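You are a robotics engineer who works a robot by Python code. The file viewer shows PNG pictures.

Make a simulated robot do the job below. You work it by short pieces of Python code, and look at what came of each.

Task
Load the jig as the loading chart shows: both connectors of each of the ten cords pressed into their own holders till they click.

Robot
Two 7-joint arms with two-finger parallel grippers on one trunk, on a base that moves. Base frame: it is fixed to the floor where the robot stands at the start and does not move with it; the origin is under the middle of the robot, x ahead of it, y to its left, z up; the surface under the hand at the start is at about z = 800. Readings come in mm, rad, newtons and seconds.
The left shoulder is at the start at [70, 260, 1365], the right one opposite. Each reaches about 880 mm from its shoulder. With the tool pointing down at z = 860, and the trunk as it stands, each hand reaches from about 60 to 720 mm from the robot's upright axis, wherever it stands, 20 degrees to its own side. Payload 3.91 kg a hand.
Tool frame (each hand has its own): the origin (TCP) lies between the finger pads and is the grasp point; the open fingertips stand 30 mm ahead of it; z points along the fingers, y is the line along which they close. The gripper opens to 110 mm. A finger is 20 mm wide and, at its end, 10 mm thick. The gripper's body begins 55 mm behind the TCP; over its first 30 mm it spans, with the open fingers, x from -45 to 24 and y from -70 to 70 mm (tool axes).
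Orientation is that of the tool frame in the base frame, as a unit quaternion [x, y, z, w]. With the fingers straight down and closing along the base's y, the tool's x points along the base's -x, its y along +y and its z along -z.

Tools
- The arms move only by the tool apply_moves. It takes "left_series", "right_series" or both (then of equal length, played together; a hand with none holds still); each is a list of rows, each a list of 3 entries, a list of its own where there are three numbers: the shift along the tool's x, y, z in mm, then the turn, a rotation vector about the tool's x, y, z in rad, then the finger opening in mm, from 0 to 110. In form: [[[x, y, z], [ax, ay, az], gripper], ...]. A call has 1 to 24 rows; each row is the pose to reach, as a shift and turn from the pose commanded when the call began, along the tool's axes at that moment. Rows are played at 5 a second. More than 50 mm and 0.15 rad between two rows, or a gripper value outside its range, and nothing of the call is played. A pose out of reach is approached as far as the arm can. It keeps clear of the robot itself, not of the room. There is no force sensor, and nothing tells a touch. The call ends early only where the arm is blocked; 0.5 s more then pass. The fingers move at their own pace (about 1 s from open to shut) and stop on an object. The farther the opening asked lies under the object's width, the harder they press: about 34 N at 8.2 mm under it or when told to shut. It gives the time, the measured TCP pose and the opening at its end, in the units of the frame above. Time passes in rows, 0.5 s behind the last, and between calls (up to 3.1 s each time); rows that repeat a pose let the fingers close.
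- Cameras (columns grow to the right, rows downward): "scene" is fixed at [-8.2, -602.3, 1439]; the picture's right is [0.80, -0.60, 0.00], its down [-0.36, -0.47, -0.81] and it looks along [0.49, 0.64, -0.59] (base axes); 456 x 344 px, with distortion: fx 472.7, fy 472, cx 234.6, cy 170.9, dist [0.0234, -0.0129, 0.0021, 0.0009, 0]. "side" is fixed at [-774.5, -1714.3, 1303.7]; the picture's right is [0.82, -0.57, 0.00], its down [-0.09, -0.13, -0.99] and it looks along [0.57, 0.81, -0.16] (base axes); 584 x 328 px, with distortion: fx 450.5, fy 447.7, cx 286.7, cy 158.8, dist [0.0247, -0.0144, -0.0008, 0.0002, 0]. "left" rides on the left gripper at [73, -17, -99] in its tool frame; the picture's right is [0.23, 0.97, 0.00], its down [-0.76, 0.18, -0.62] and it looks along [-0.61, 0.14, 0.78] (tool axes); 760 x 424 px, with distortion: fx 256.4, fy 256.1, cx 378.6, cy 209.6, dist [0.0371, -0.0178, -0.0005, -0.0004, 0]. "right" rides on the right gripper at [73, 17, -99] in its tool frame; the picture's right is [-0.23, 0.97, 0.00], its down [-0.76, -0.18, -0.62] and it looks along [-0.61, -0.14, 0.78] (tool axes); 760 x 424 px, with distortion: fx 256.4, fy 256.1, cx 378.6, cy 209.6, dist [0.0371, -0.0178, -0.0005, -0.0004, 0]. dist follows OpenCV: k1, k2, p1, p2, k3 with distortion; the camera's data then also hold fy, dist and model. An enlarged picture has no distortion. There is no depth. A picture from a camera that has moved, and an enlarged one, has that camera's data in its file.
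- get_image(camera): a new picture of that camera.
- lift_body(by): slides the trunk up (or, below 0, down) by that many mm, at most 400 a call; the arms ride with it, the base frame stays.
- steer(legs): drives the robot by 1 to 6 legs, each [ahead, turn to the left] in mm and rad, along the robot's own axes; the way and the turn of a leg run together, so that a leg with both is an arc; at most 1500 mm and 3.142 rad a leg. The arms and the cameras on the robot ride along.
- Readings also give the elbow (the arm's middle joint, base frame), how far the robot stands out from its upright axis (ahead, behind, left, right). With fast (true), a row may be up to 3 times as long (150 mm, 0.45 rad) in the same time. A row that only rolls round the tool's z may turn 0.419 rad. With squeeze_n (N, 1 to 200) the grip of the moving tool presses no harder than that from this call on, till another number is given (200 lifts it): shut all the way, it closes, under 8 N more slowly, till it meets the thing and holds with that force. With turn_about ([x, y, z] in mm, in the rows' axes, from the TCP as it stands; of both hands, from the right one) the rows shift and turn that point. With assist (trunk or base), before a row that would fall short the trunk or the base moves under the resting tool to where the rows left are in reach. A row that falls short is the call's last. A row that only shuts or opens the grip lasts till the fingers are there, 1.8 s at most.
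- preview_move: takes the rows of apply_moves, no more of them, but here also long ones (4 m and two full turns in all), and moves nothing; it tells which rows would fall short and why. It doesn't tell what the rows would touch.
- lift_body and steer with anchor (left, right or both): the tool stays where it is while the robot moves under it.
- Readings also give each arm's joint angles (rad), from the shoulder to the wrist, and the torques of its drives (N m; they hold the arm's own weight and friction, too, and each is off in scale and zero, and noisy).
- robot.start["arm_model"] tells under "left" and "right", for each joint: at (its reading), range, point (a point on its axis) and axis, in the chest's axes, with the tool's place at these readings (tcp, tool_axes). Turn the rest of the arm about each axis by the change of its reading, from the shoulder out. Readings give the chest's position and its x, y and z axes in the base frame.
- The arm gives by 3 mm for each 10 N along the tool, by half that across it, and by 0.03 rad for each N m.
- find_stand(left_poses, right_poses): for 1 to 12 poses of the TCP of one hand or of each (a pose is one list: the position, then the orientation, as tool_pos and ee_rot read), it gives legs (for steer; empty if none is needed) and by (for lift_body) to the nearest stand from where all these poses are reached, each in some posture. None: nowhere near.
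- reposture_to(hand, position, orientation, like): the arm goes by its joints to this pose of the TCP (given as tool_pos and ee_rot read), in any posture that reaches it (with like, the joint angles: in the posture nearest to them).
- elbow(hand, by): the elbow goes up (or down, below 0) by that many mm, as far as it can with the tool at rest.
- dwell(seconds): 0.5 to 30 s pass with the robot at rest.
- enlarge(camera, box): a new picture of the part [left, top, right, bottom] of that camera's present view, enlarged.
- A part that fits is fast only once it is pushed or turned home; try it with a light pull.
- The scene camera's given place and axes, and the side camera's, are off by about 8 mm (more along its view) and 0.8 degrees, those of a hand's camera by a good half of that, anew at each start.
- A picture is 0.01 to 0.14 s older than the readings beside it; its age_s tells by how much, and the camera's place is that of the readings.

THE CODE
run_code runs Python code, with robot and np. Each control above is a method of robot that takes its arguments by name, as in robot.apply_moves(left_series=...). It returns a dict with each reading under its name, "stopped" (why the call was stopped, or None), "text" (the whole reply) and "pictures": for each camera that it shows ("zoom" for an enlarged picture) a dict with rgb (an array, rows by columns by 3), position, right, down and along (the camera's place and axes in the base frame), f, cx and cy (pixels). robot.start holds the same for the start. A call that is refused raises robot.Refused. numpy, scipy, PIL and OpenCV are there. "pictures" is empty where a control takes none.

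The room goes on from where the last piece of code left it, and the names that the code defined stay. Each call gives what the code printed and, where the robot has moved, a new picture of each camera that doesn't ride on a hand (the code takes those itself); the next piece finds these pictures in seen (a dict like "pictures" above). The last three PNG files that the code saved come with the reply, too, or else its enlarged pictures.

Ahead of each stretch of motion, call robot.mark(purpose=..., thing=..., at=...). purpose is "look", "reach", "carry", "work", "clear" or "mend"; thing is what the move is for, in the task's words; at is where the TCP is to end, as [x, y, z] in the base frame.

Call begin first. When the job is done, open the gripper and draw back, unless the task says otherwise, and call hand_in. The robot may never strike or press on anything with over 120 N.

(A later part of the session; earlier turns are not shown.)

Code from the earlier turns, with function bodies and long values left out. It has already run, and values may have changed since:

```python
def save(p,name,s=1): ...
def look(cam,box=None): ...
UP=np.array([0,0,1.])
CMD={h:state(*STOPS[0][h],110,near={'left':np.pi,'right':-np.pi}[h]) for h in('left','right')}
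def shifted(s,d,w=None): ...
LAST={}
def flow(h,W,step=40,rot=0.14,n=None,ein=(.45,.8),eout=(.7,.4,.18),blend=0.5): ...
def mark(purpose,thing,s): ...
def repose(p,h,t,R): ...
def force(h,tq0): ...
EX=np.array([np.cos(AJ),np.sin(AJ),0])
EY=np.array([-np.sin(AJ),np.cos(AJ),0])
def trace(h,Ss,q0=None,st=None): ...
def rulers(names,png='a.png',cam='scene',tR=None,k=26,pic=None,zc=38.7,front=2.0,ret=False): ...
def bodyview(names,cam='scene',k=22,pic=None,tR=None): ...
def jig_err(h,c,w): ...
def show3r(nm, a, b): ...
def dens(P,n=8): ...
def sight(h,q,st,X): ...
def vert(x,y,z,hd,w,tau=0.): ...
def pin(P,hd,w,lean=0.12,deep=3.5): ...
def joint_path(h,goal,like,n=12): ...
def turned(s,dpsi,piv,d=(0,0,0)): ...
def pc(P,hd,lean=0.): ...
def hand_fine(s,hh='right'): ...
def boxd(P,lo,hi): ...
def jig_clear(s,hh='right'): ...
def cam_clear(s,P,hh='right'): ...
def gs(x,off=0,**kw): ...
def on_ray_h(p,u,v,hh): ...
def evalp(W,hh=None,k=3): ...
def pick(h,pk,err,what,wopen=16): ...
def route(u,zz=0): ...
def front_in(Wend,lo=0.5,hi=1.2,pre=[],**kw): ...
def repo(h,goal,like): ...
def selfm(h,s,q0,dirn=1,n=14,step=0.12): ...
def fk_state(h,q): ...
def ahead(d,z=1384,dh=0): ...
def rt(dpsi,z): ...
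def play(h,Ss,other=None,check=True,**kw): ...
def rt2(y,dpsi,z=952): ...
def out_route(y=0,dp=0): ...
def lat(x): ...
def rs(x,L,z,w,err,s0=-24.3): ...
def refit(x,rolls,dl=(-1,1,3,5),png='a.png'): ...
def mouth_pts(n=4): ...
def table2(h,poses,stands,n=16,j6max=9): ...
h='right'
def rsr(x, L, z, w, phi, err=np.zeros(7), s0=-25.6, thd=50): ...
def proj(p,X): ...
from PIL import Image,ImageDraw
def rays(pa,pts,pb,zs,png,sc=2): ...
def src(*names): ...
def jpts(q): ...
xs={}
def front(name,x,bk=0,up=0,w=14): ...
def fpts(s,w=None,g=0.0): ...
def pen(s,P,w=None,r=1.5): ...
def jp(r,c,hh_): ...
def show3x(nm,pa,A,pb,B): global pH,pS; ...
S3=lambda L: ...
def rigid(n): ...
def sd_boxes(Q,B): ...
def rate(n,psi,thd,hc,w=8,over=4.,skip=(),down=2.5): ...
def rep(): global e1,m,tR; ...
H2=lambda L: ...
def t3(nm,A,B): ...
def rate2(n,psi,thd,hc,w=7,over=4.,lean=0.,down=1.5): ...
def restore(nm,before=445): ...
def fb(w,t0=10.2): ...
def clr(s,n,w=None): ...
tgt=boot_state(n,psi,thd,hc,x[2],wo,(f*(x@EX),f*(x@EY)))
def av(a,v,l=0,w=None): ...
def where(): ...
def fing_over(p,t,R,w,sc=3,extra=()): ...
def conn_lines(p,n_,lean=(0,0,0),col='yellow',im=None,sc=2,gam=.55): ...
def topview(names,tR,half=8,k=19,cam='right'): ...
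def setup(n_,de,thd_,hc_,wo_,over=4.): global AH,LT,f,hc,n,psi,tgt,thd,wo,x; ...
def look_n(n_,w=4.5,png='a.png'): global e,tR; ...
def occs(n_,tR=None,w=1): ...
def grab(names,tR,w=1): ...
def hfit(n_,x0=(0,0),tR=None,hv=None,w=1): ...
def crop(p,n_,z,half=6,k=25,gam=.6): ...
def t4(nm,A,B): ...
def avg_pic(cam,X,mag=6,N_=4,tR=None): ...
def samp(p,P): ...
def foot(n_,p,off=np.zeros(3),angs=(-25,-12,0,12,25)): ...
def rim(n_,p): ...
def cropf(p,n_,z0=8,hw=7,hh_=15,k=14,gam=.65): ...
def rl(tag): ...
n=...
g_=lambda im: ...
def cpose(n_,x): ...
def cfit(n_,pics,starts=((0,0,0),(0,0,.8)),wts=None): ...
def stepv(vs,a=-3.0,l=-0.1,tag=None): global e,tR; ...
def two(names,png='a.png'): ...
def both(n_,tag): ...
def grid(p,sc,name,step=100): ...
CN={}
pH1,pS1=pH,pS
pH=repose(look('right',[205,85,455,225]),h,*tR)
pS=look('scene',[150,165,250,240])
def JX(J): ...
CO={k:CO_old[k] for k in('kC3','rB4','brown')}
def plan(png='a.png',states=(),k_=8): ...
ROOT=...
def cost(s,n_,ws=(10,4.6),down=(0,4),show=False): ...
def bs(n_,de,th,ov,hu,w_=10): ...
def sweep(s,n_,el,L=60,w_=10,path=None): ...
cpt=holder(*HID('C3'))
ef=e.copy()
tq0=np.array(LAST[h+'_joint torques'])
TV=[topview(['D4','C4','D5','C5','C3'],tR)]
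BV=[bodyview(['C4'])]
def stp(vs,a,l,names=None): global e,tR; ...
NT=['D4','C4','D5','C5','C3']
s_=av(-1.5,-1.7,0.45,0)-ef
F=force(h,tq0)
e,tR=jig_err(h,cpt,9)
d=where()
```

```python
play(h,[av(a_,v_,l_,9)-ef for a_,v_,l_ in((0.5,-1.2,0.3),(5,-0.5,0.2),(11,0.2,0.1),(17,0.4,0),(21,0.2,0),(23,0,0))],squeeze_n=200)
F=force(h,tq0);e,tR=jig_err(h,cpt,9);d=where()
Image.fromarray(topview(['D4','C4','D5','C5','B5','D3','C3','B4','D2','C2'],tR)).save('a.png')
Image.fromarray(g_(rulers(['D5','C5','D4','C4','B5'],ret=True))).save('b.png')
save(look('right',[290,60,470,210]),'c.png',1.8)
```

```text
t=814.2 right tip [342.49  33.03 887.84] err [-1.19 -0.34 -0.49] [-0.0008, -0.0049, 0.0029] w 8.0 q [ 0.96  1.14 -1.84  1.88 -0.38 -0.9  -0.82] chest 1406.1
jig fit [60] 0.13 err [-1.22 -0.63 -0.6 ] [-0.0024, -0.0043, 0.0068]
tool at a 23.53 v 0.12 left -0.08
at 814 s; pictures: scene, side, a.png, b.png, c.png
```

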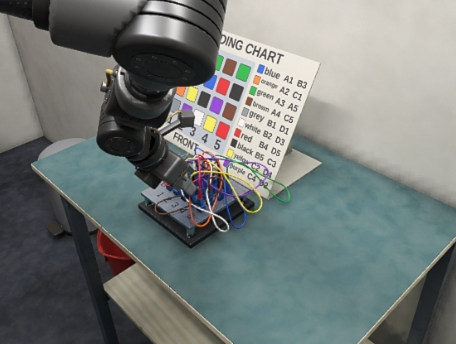

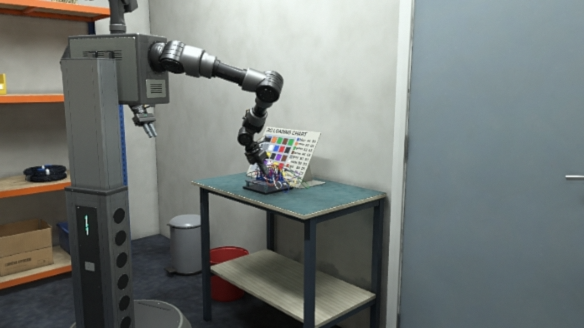

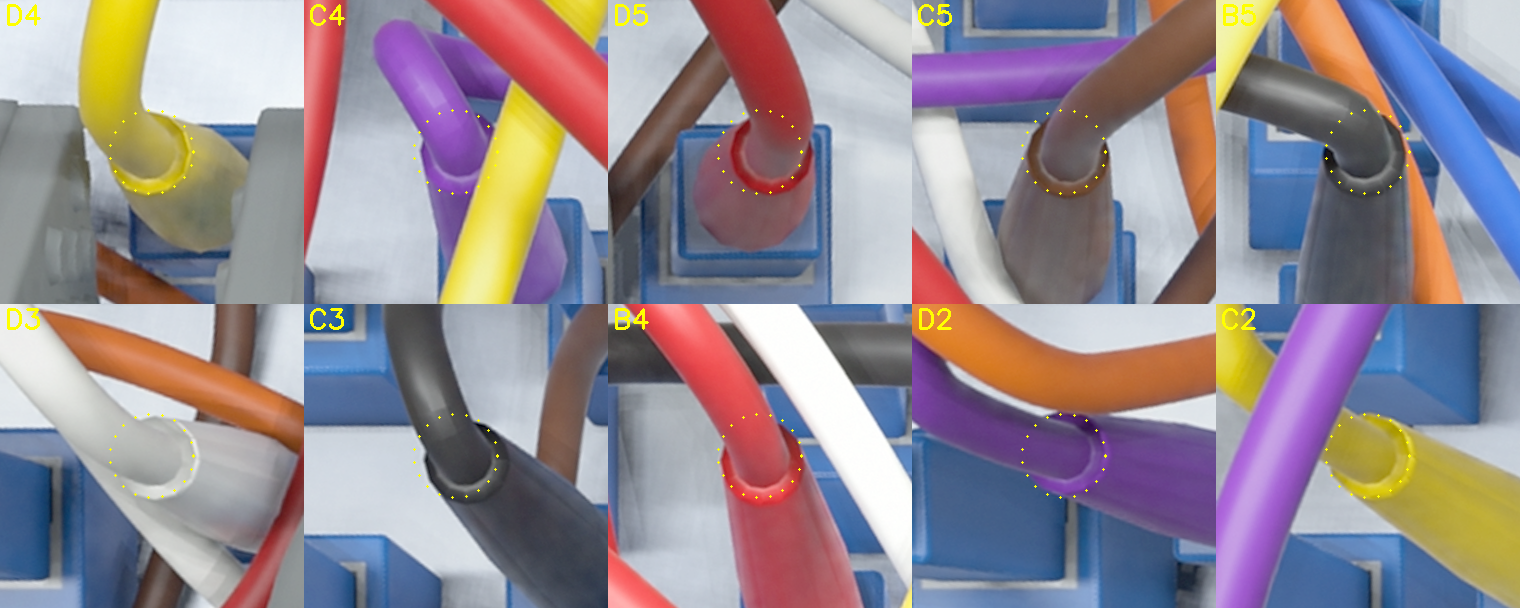

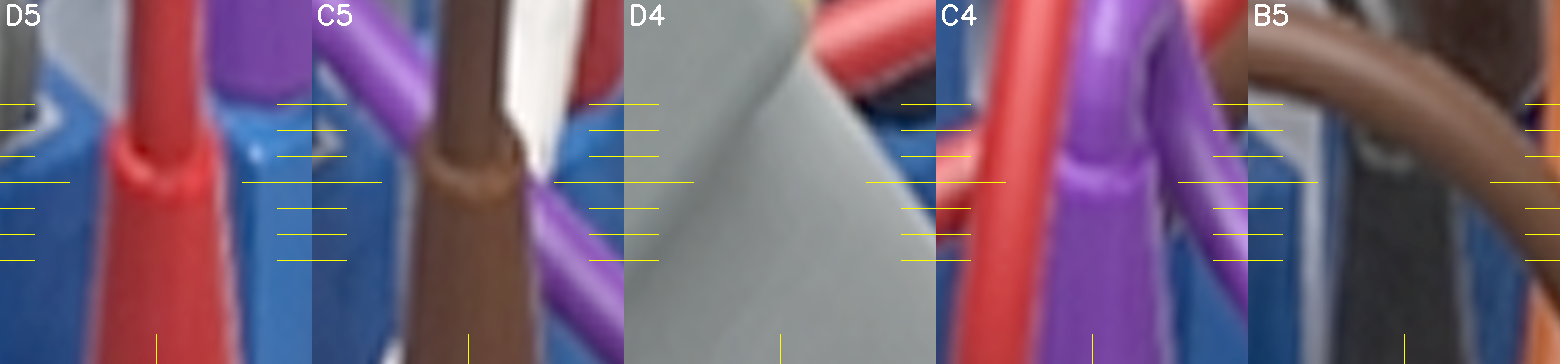

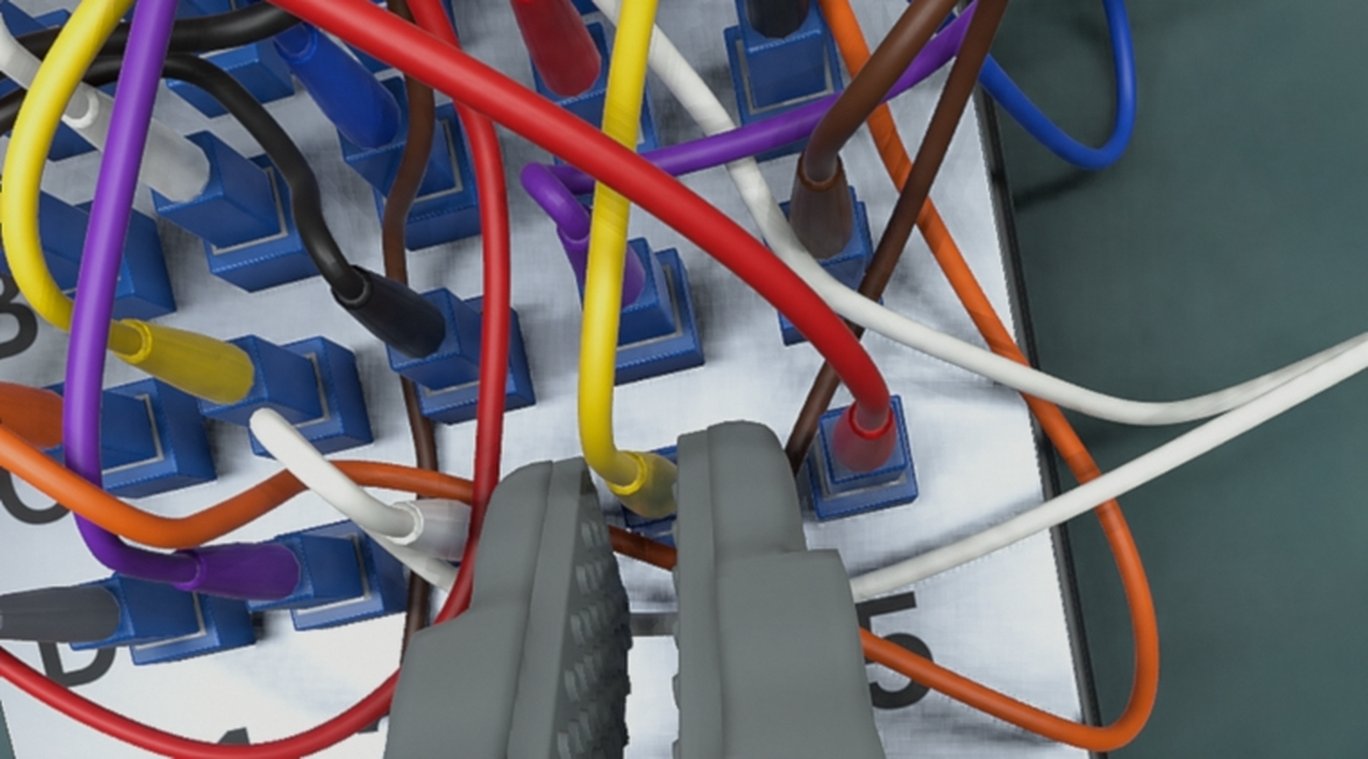

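```python
print(np.round(CMD[h],2),LAST[h+'_joint angles'])
xs['D4']=0*EX+0*EY+0.3*UP
setup('D4',-0.01,32,33.5-4*np.tan(np.radians(32)),9,over=4.);d=where();ef=e.copy();ef[3:]=0
mark('mend','yellow connector in D4',tgt)
s0_=av(0,0,0,9)-ef
play(h,[s0_,shifted(s0_,0,0)],check=False,squeeze_n=200)
tq0=np.array(LAST[h+'_joint torques'])
e,tR=jig_err(h,cpt,5);d=where();NT=['D4','C4','D5','D3','C3']
TV=[topview(NT,tR)];BV=[bodyview(['D4'])];Image.fromarray(TV[0]).save('a.png');Image.fromarray(BV[0]).save('b.png')
```

```text
[343.68  33.37 888.33   0.12   0.56   0.     9.  ] [0.963, 1.143, -1.836, 1.885, -0.375, -0.899, -0.822]
tool at a 0.69 v 0.62 left -0.32
t=814.9 right tip [344.03  32.87 887.23] err [-0.3  -0.91 -0.48] [-0.0012, -0.0074, 0.0034] w 3.8 q [ 0.96  1.14 -1.84  1.88 -0.38 -0.89 -0.82] chest 1406.1
jig fit [61] 0.14 err [-0.78 -1.07 -0.07] [-0.0026, -0.0065, 0.006]
tool at a -0.38 v 0.53 left -0.49
at 815 s; pictures: scene, side, a.png, b.png
```

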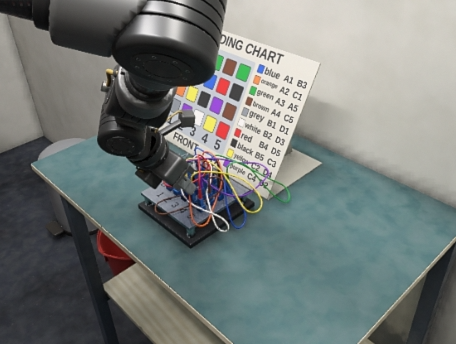

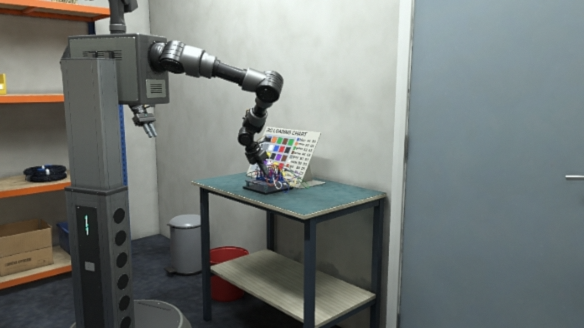

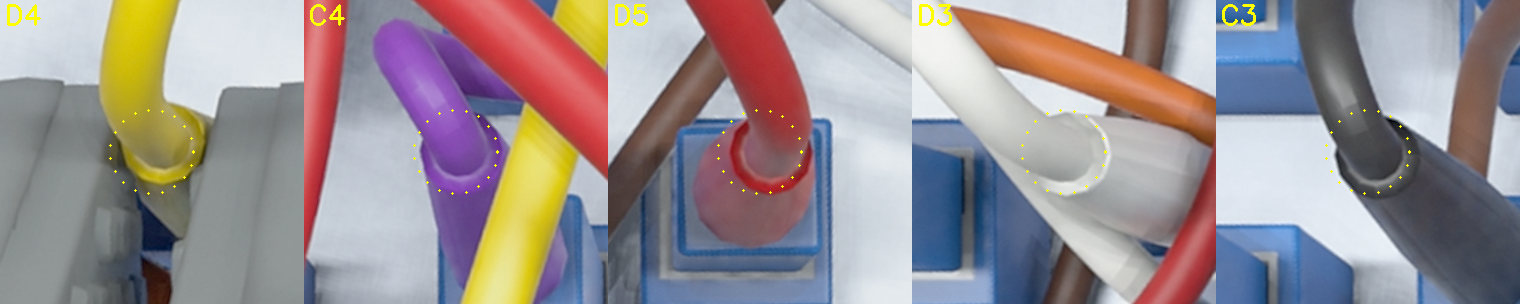

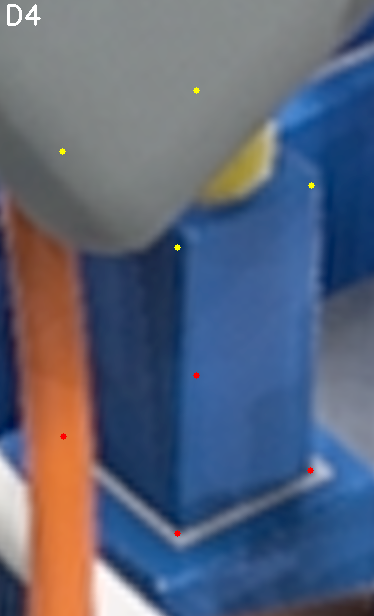

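```python
mark('work','yellow connector in D4',av(0,-1,0))
d=stp([-2.5,-5.5,-8.5,-11,-11.6],0.6,0.15)
vb=d[2]
play(h,[av(0.4,vb-5.5,0.3,0)-ef,av(0.2,vb-0.5,0.4,0)-ef,av(0.3,vb+2.4,0.45,0)-ef,av(0.3,vb+4.3,0.45,0)-ef],check=False) if vb>-3.5 else print('slipped')
F=force(h,tq0);e,tR=jig_err(h,cpt,5);d=where();print('lag',d[2]-vb-4.3,F)
TV.append(topview(NT,tR));BV.append(bodyview([n]));Image.fromarray(np.vstack(TV[-3:])).save('a.png');Image.fromarray(np.hstack(BV[-3:])).save('b.png')
```

```text
t=816.3 right tip [345.09  35.35 886.97] err [ 1.38  1.5  10.86] [-0.0083, 0.0241, 0.0033] w 4.0 q [ 0.95  1.13 -1.84  1.87 -0.32 -0.92 -0.86] chest 1405.6
jig fit [55] 0.2 err [-0.09  0.16  9.7 ] [-0.009, 0.0237, 0.0048]
tool at a -0.61 v -1.30 left 0.80
cmd -11.6 tool -1.30 lag 10.30 F [ -1.1   2.  -24. ]
t=817.6 right tip [343.52  33.97 886.16] err [-0.46 -0.21 -4.56] [-0.0026, -0.0147, 0.0009] w 4.0 q [ 0.96  1.14 -1.82  1.88 -0.4  -0.89 -0.81] chest 1405.5
jig fit [60] 0.14 err [-0.46 -0.93 -4.26] [-0.0031, -0.0141, 0.0023]
tool at a -0.41 v -0.66 left 0.06
lag -3.657374358263655 [1.54 1.88 7.73]
at 818 s; pictures: scene, side, a.png, b.png
```

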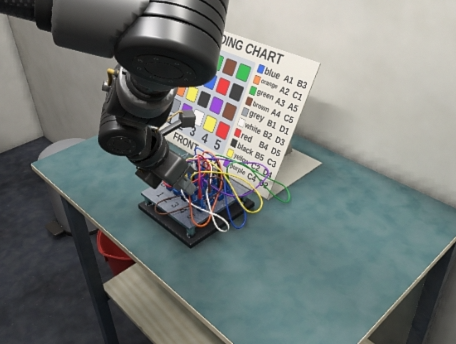

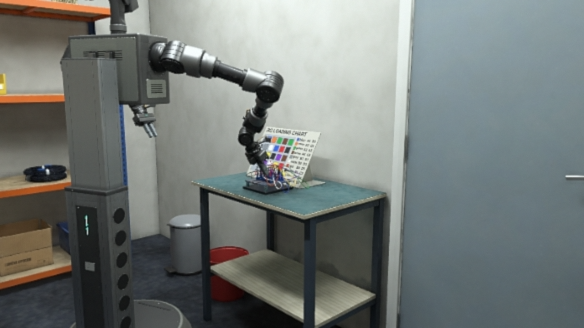

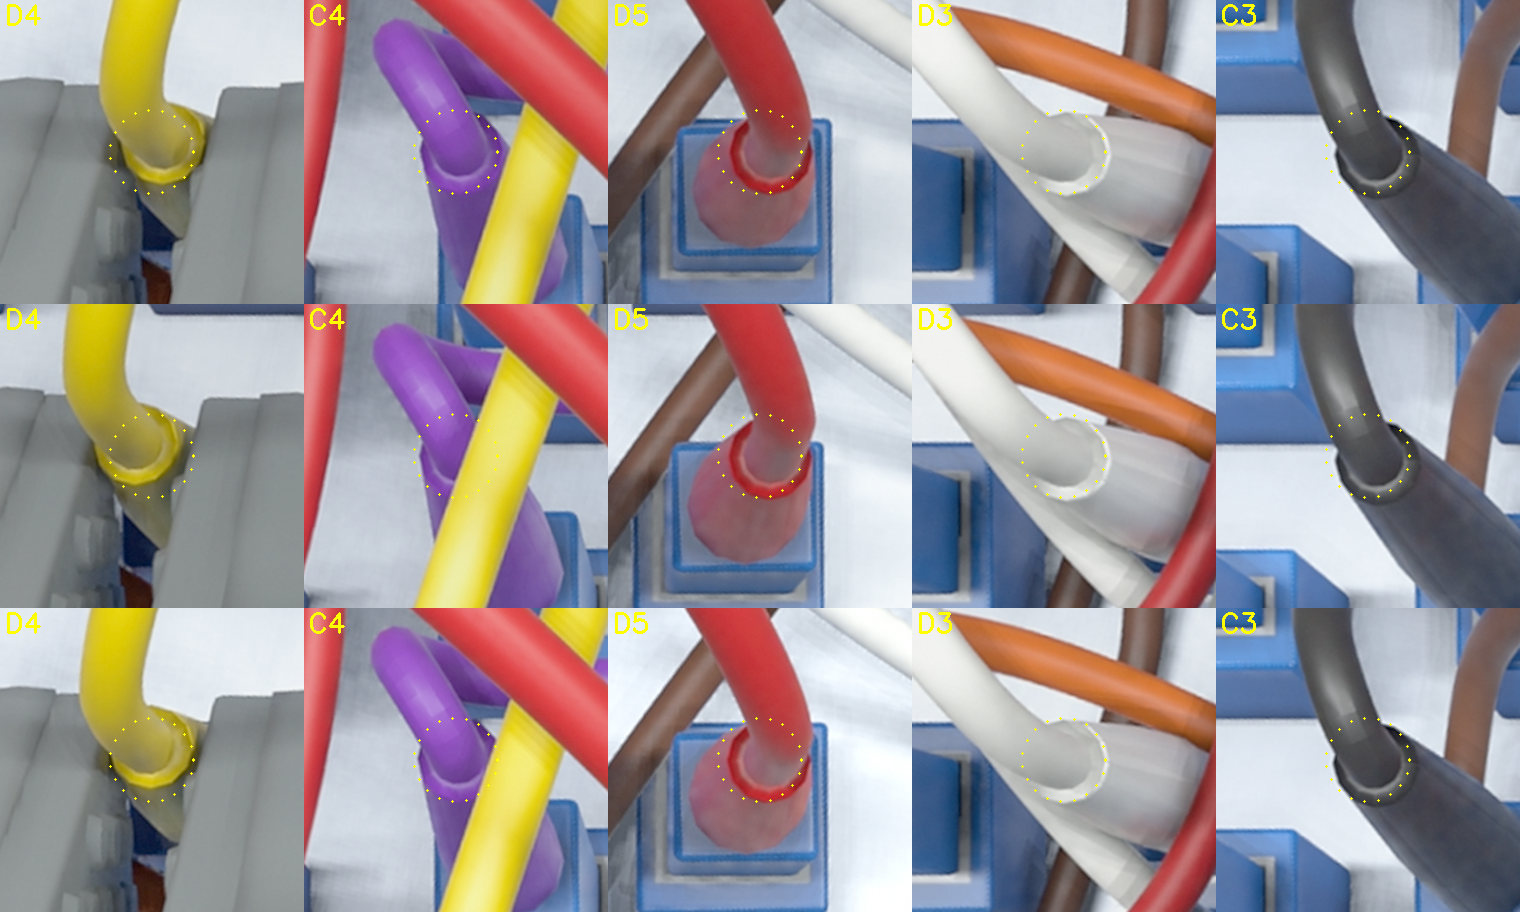

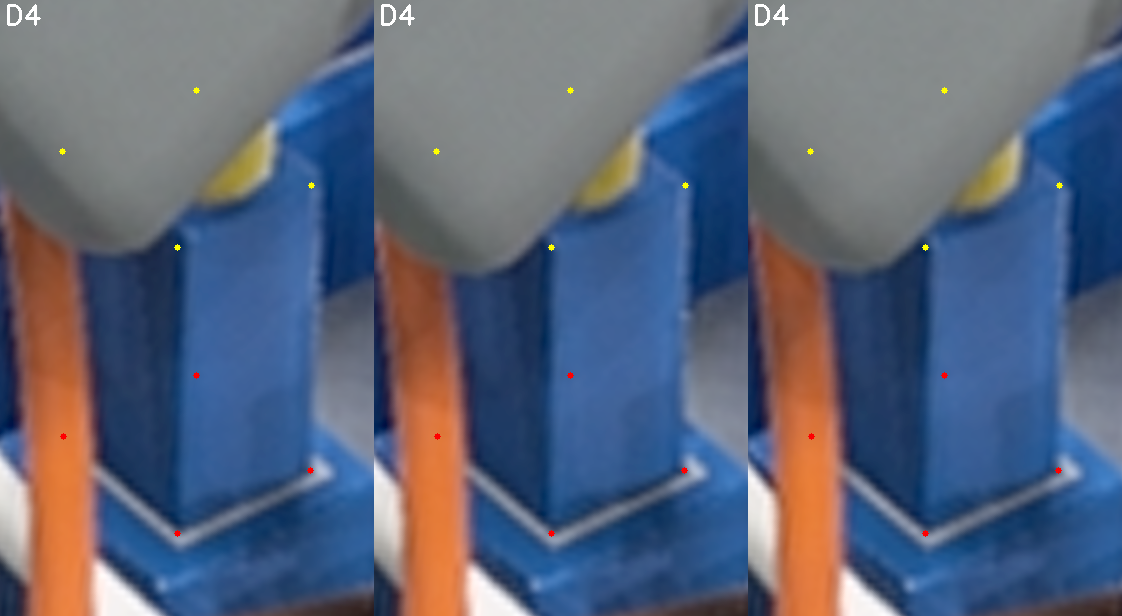

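```python
mark('clear','yellow connector',av(20,14,-6))
s_=av(0.9,-1.0,0.35,0)-ef
play(h,[s_],check=False)
play(h,[s_,s_],check=False,squeeze_n=1)
play(h,[av(a_,v_,0.3,0)-ef for a_,v_ in((1.1,1.0),(2.0,4.0),(4.2,7.5),(8.5,11),(14,13))],check=False)
e,tR=jig_err(h,cpt,2);d=where()
Image.fromarray(topview(['D4','C4','D5','C5','B5','D3','C3','B4','D2','C2'],tR)).save('a.png')
Image.fromarray(np.hstack([bodyview(['D4','C4','D5'])])).save('b.png')
save(look('right',[290,60,470,210]),'c.png',1.8)
```

```text
t=818.2 right tip [344.18  34.39 886.82] err [0.79 0.38 0.11] [-0.005, -0.0049, 0.002] w 4.0 q [ 0.96  1.14 -1.83  1.88 -0.38 -0.9  -0.82] chest 1405.8
t=819.4 right tip [344.06  34.64 887.23] err [0.67 0.62 0.52] [-0.0014, -0.004, 0.0021] w 4.7 q [ 0.96  1.14 -1.83  1.88 -0.38 -0.9  -0.82] chest 1405.7
t=821.0 right tip [330.47  33.98 899.78] err [ 0.08  1.58 -0.93] [-0.0028, -0.0063, 0.0] w 0.0 q [ 0.96  1.17 -1.82  1.95 -0.43 -0.94 -0.79] chest 1405.7
jig fit [60] 0.19 err [-0.29 -0.19 -0.55] [-0.003, -0.0063, 0.0011]
tool at a 13.03 v 13.06 left 0.63
at 821 s; pictures: scene, side, a.png, b.png, c.png
```

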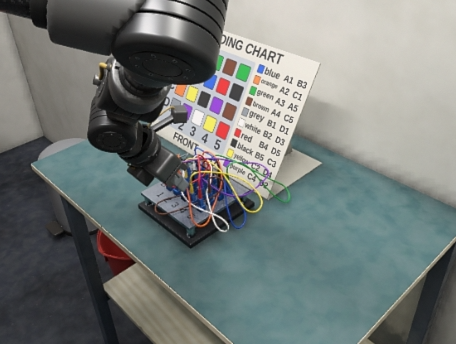

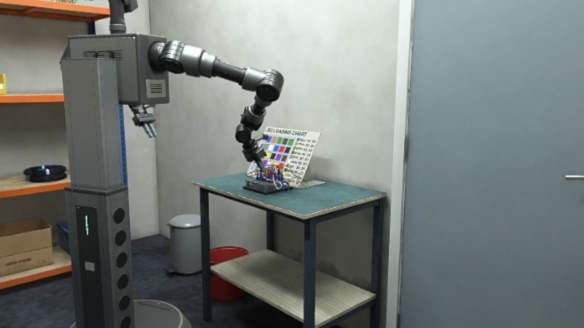

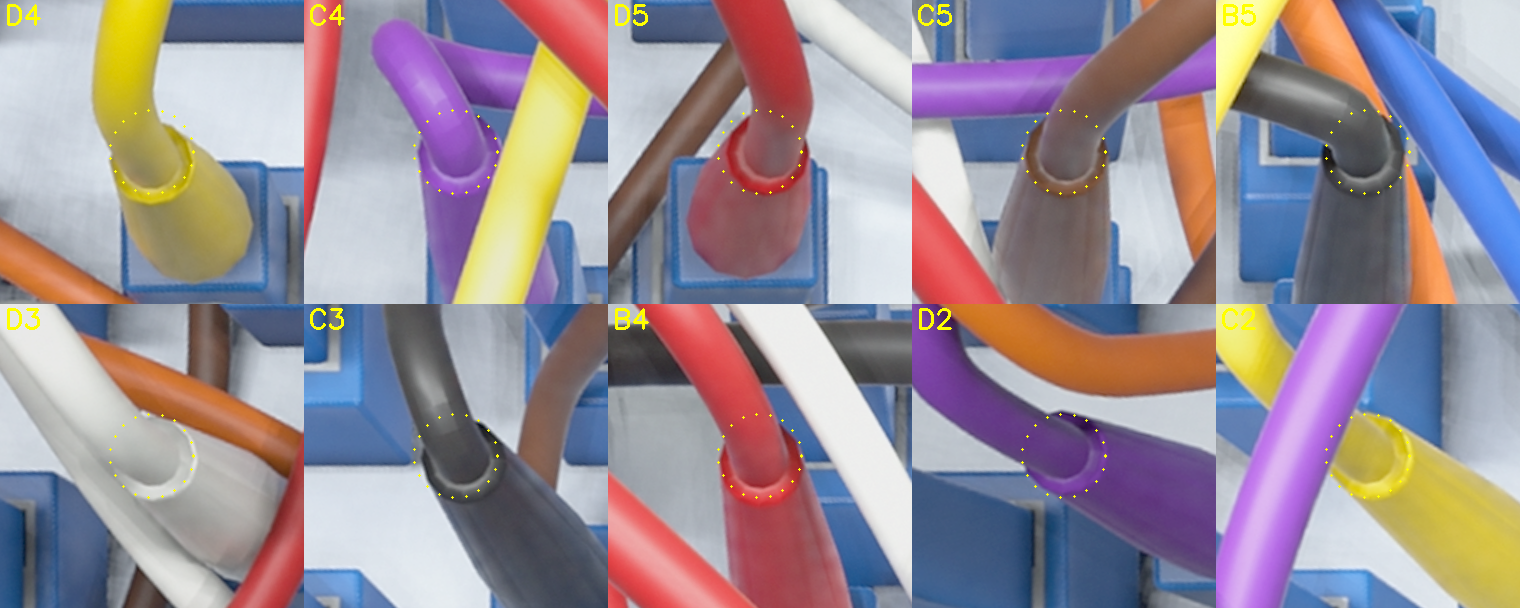

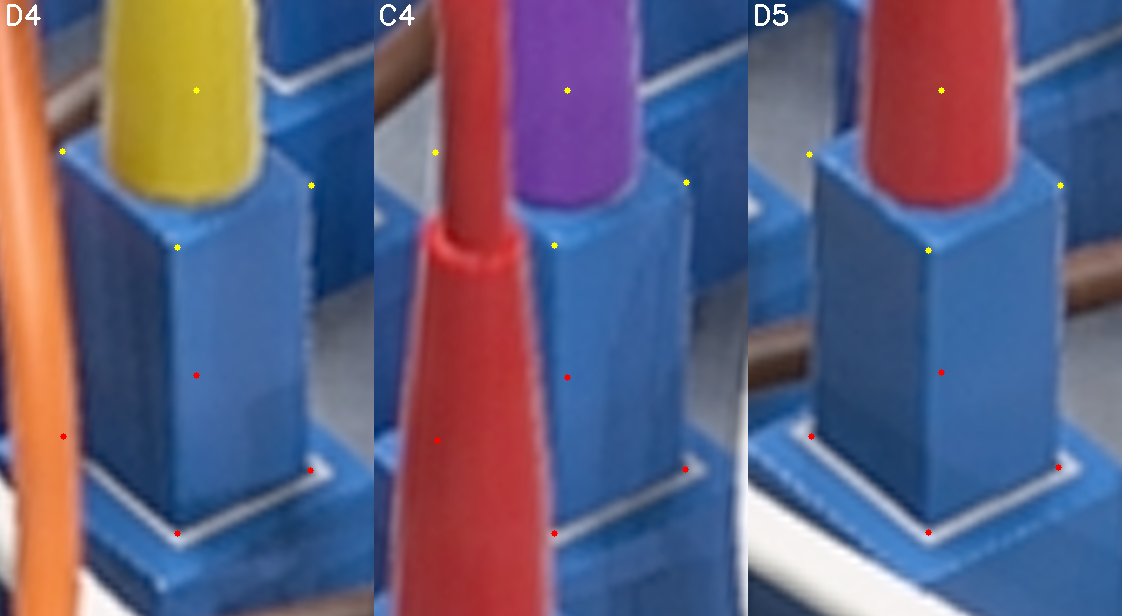

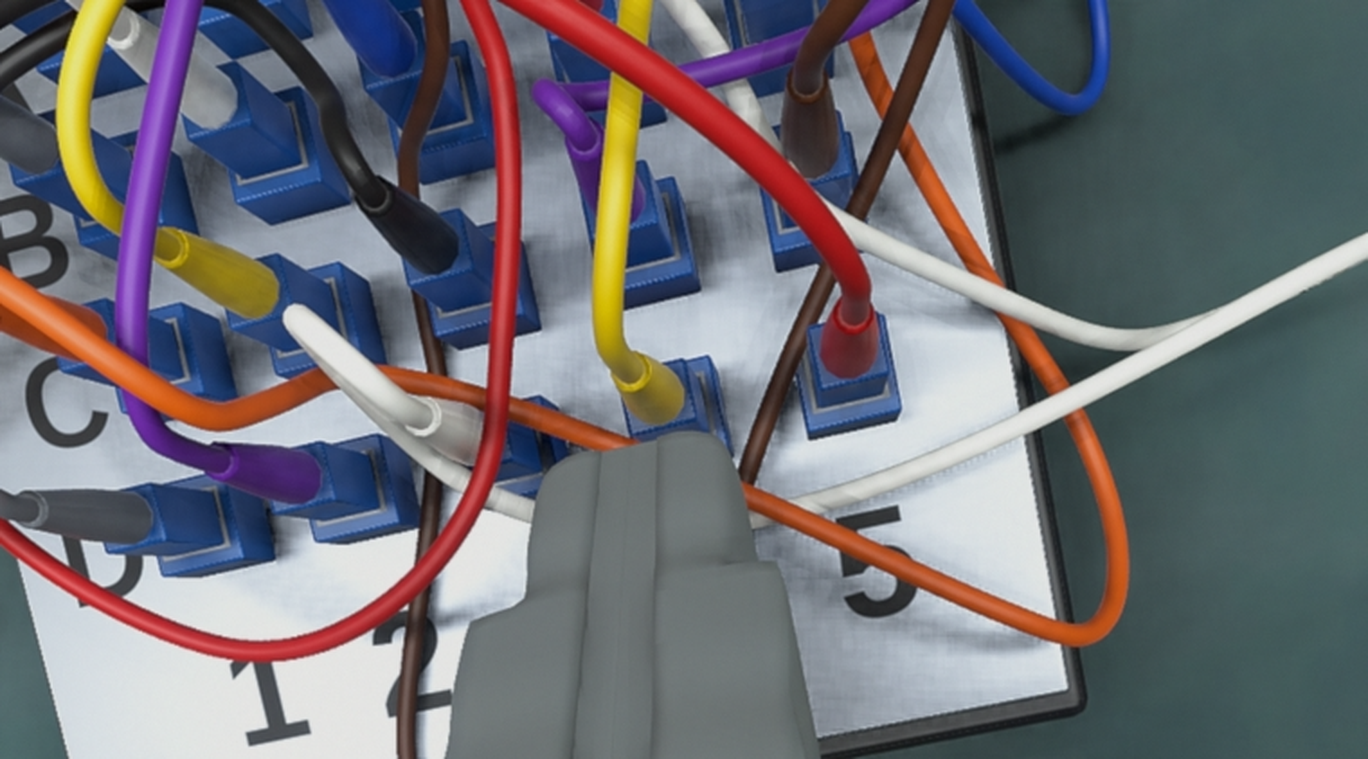

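```python
Cc=two(['D5','D4','C4','C5','B5'])
Image.fromarray(np.hstack([bodyview(['B5','C5','D2','D1'])])).save('b.png')
```

```text
cam [ 322.33   13.72 1041.7 ]
at 821 s; pictures: a.png, b.png
```

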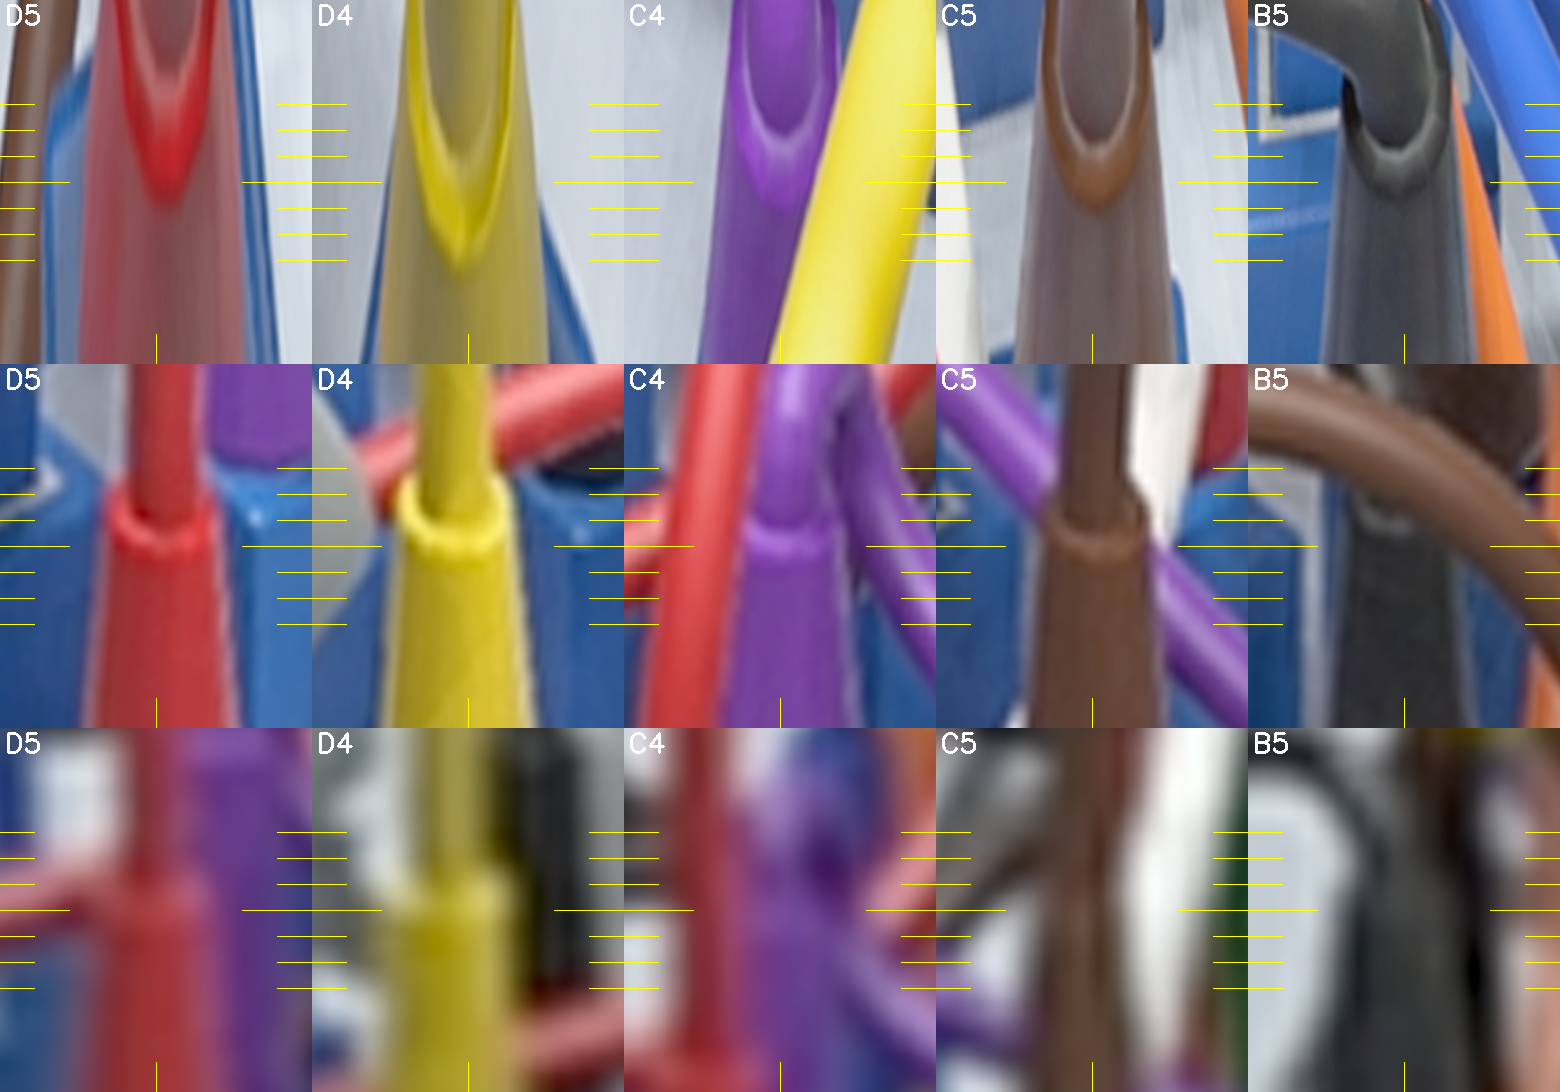

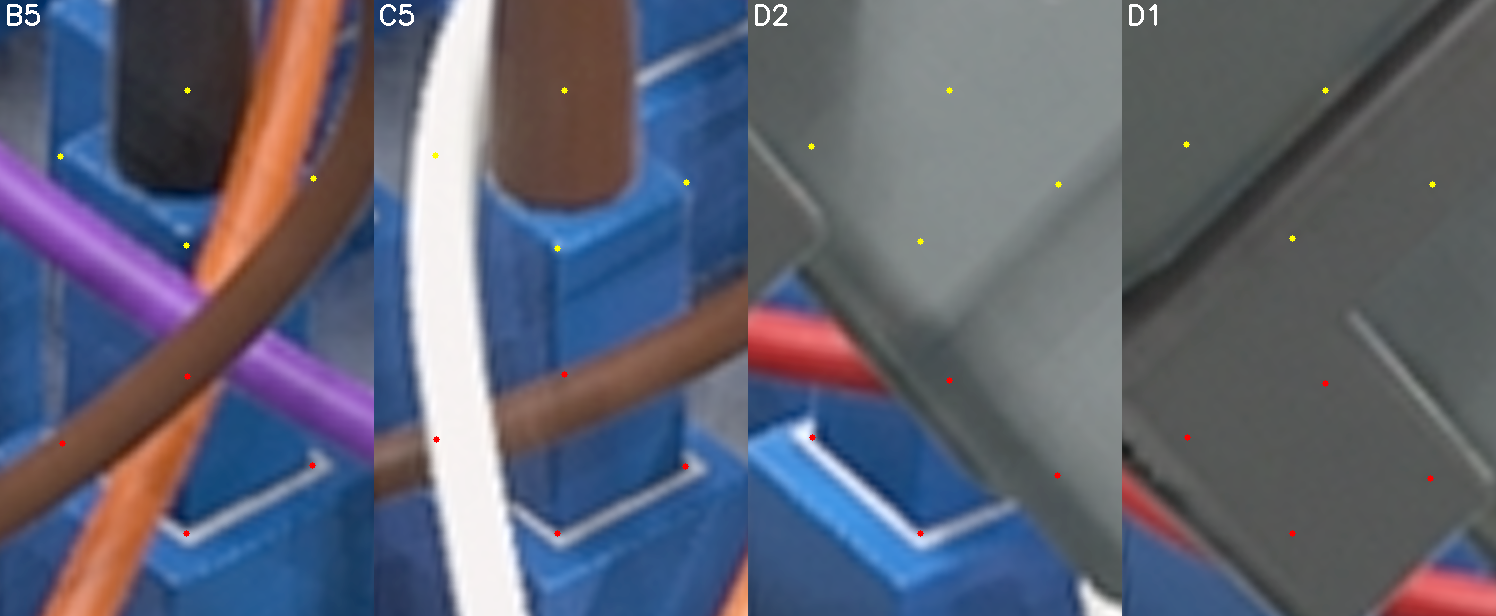

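```python
pH2,pS2=pH,pS
CN['wD3a']=show3r('wD3a',[(585,250),(545,205),(500,150),(465,118)],[(455,200),(458,160),(462,110),(468,80)])
CN['wD3b']=show3r('wD3b',[(458,135),(480,185),(520,245),(580,320),(660,390)],[(464,85),(452,115),(446,170),(438,230),(430,300),(440,380),(470,450)])
pH,pS=pH1,pS1
CN['oC1a']=show3r('oC1a',[(20,500),(100,540),(200,630),(290,710),(370,735),(440,755)],[(245,210),(255,240),(245,310),(240,370),(250,420),(280,475),(310,520),(345,575)])
pH,pS=pH2,pS2
# red front loop from two hand views
pH3=repose(look('right',[225,100,425,215]),h,*tR);grid(pH3,2,'a.png')
```

```text
wD3a [[3.0, 3.02, 38.21, 0.0], [2.9, 2.95, 43.69, 0.02], [2.79, 2.9, 50.12, 0.02], [2.66, 2.79, 51.63, 0.05]]
wD3b [[2.63, 2.69, 48.66, 0.01], [2.71, 2.65, 43.13, 0.04], [2.79, 2.64, 34.35, 0.04], [2.96, 2.71, 24.19, 0.01], [3.18, 2.91, 14.23, 0.0]]
oC1a [[2.29, 1.66, 68.54, 0.07], [2.52, 1.96, 67.52, 0.02], [2.79, 2.18, 61.32, 0.03], [2.85, 2.24, 49.68, 0.01], [2.86, 2.43, 43.17, 0.06], [2.74, 2.53, 33.2, 0.22]]
at 821 s; pictures: a.png
```

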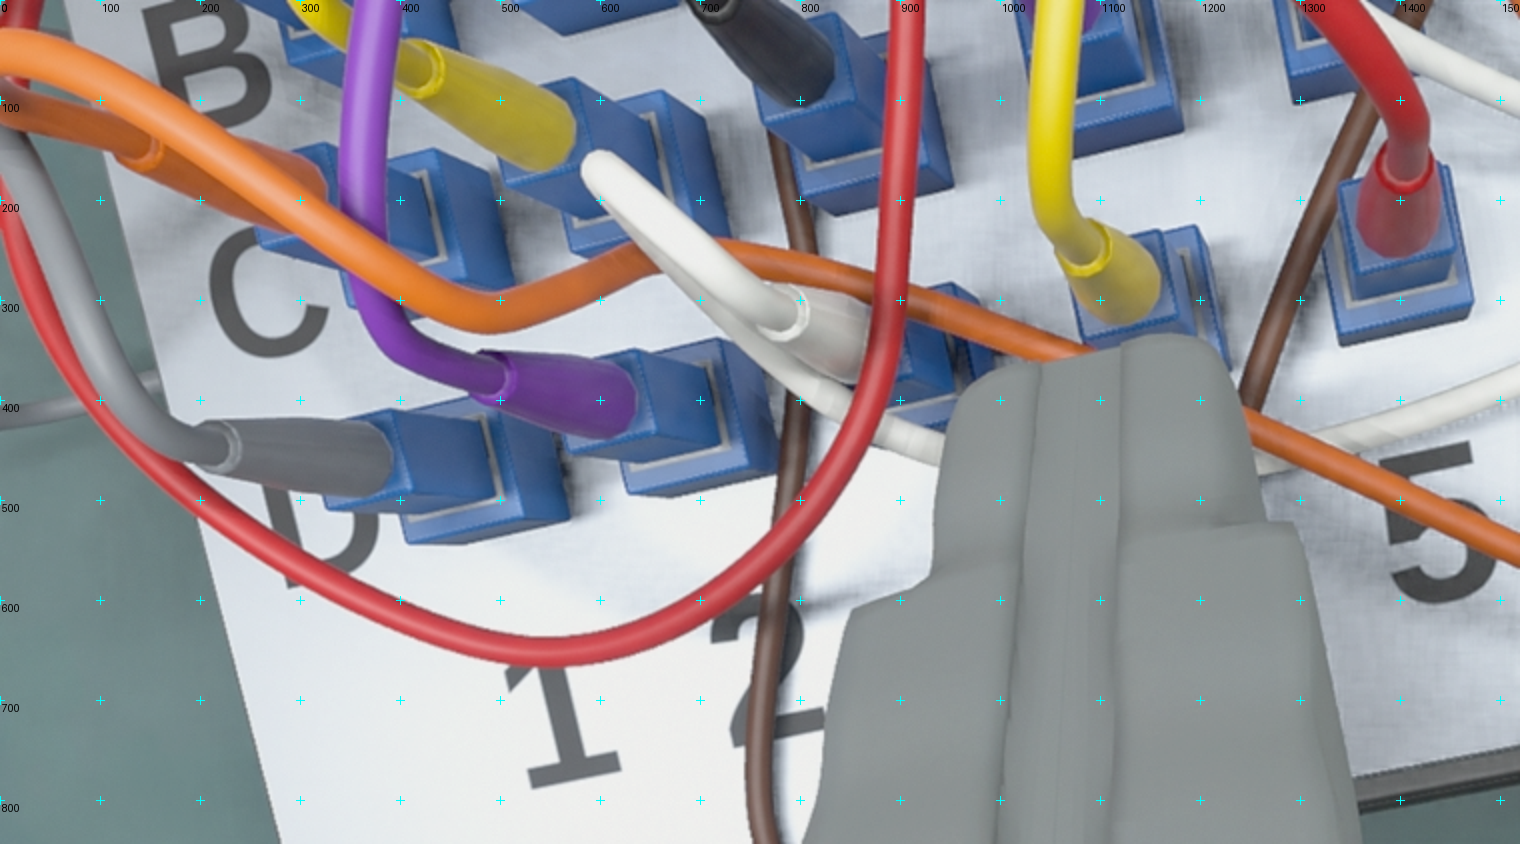

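```python
CO['white']=np.vstack([CN['wD3a'],CN['wD3b'],CN['wD3'][3:]]);CO['orange']=np.vstack([CN['oC1a'],CN['oC1'][2:]]);ROOT['white']=0;ROOT['orange']=30
CO['rD5']=np.vstack([CO['rD5'],JX([[3.9,1.9,21],[3.8,1.3,20],[3.4,0.7,22]])])
CD={k:dens(P) for k,P in CO.items()};AL={k:ROOT[k]+np.r_[0,np.cumsum(np.linalg.norm(np.diff(P,axis=0),axis=1))] for k,P in CD.items()}
xs['D2']=0*EX+0*EY+0.55*UP
for de,th in((0,32),(0,25),(0.15,25),(0.15,32),(0.25,25),(-0.15,25)):
    setup('D2',de,th,33.5-3.8*np.tan(np.radians(th)),9,over=3.8);ef=e.copy();ef[3:]=0
    print(de,th,cost(tgt,'D2',ws=(9,4),down=(0,2),show=True))
    W=[av(24,12,-26,9)-ef,av(18,6,0,9)-ef];Ss=evalp(W,k=0);print([clr(s,'D2') for s in Ss if clr(s,'D2')!=({},{})],np.round(trace(h,Ss+[av(9,2,0,9),av(0,0,0,9)])[-1],2))
```

```text
0 32 (0.1, {'rD5': (0.0, 0.1, 211), 'white': (0.1, 0.1, 36)}, {})
5 ok q3 max -1.79 j5 min -0.55 j6 min -1.02 j2 min 1.04 end [ 0.96  1.04 -1.79  1.94 -0.55 -1.02 -0.67]
dq [0.   0.04 0.01 0.01 0.05 0.03 0.04] chart 191 jig [[111, 89, 142], [186, 136, 235]]
[] [ 0.97  1.03 -1.79  1.87 -0.52 -0.97 -0.7   0.  ]
0 25 (1.8, {'white': (0.1, 0.1, 36), 'pD2': (1.7, 0.2, 2)}, {})
5 ok q3 max -1.76 j5 min -0.77 j6 min -0.92 j2 min 1.03 end [ 1.03  1.03 -1.76  1.9  -0.77 -0.86 -0.52]
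dq [0.03 0.05 0.03 0.02 0.16 0.05 0.12] chart 191 jig [[118, 89, 153], [185, 135, 234]]
[] [ 1.03  1.02 -1.76  1.83 -0.74 -0.82 -0.57  0.  ]
0.15 25 (0.30000000000000004, {'orange': (0.1, 1.2, 78), 'white': (0.1, 0.3, 36), 'pD2': (0.1, 0.0, 2)}, {})
5 ok q3 max -1.80 j5 min -0.61 j6 min -0.91 j2 min 1.08 end [ 1.03  1.08 -1.8   1.91 -0.61 -0.8  -0.78]
dq [0.03 0.03 0.01 0.01 0.07 0.07 0.03] chart 188 jig [[113, 84, 153], [185, 135, 234]]
[] [ 1.03  1.06 -1.79  1.84 -0.6  -0.76 -0.81  0.  ]
0.15 32 (0.2, {'orange': (0.1, 1.2, 78), 'white': (0.1, 0.3, 36)}, {})
5 ok q3 max -1.83 j5 min -0.36 j6 min -0.94 j2 min 1.11 end [ 0.96  1.11 -1.84  1.95 -0.32 -0.93 -0.97]
dq [0.   0.03 0.02 0.01 0.06 0.02 0.1 ] chart 188 jig [[106, 83, 142], [186, 136, 235]]
[] [ 0.97  1.08 -1.83  1.88 -0.33 -0.88 -0.97  0.  ]
0.25 25 (0.3, {'orange': (0.3, 2.4, 78), 'white': (0.0, 0.1, 36)}, {})
5 ok q3 max -1.82 j5 min -0.53 j6 min -0.90 j2 min 1.11 end [ 1.03  1.11 -1.82  1.91 -0.53 -0.75 -0.94]
dq [0.03 0.04 0.   0.01 0.05 0.09 0.07] chart 186 jig [[110, 80, 153], [185, 135, 234]]
[] [ 1.04  1.08 -1.81  1.84 -0.53 -0.71 -0.95  0.  ]
-0.15 25 (3.1, {'pD2': (3.1, 0.4, 2)}, {})
5 ok q3 max -1.72 j5 min -0.95 j6 min -0.95 j2 min 0.97 end [ 1.03  0.97 -1.72  1.88 -0.95 -0.89 -0.24]
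dq [0.02 0.07 0.04 0.03 0.23 0.03 0.23] chart 188 jig [[114, 87, 153], [185, 135, 234]]
[] [ 1.03  0.97 -1.72  1.81 -0.89 -0.85 -0.33  0.  ]
at 821 s; pictures: scene, side
```

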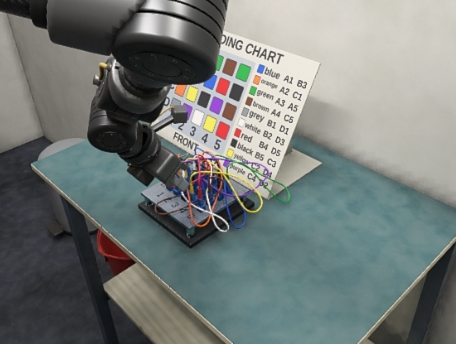

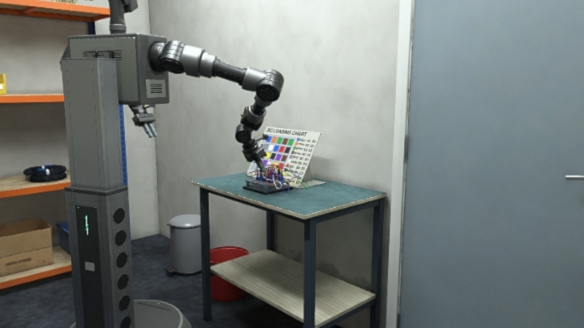

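```python
setup('D2',-0.01,32,33.5-3.8*np.tan(np.radians(32)),9.5,over=3.8);ef=e.copy();ef[3:]=0
mark('reach','purple connector in D2',tgt)
Ss=flow(h,[av(24,12,-28,9.5)-ef,av(21,7,-3,9.5)-ef,av(11,3,0,9.5)-ef],n=8)
for s in Ss: s[6]=9.5
print([clr(s,'D2') for s in Ss])
play(h,Ss,squeeze_n=200)
e,tR=jig_err(h,cpt,9.5);d=where();NT=['D2','D1','D3','C2','C1']
Image.fromarray(topview(NT+['B1','B2','C3','D4','B3'],tR)).save('a.png')
save(look('right',[290,60,470,210]),'c.png',1.8)
```

```text
[({}, {}), ({}, {}), ({}, {}), ({}, {}), ({}, {}), ({}, {}), ({}, {}), ({}, {})]
t=823.1 right tip [326.9   79.95 890.75] err [ 0.81  0.36 -0.16] [-0.0035, -0.0078, -0.0014] w 9.8 q [ 0.98  1.03 -1.79  1.92 -0.58 -1.   -0.63] chest 1403.6
jig fit [48] 0.17 err [-0.32  0.65 -0.08] [-0.0035, -0.0084, -0.0009]
tool at a 10.92 v 3.47 left 0.84
at 823 s; pictures: scene, side, a.png, c.png
```

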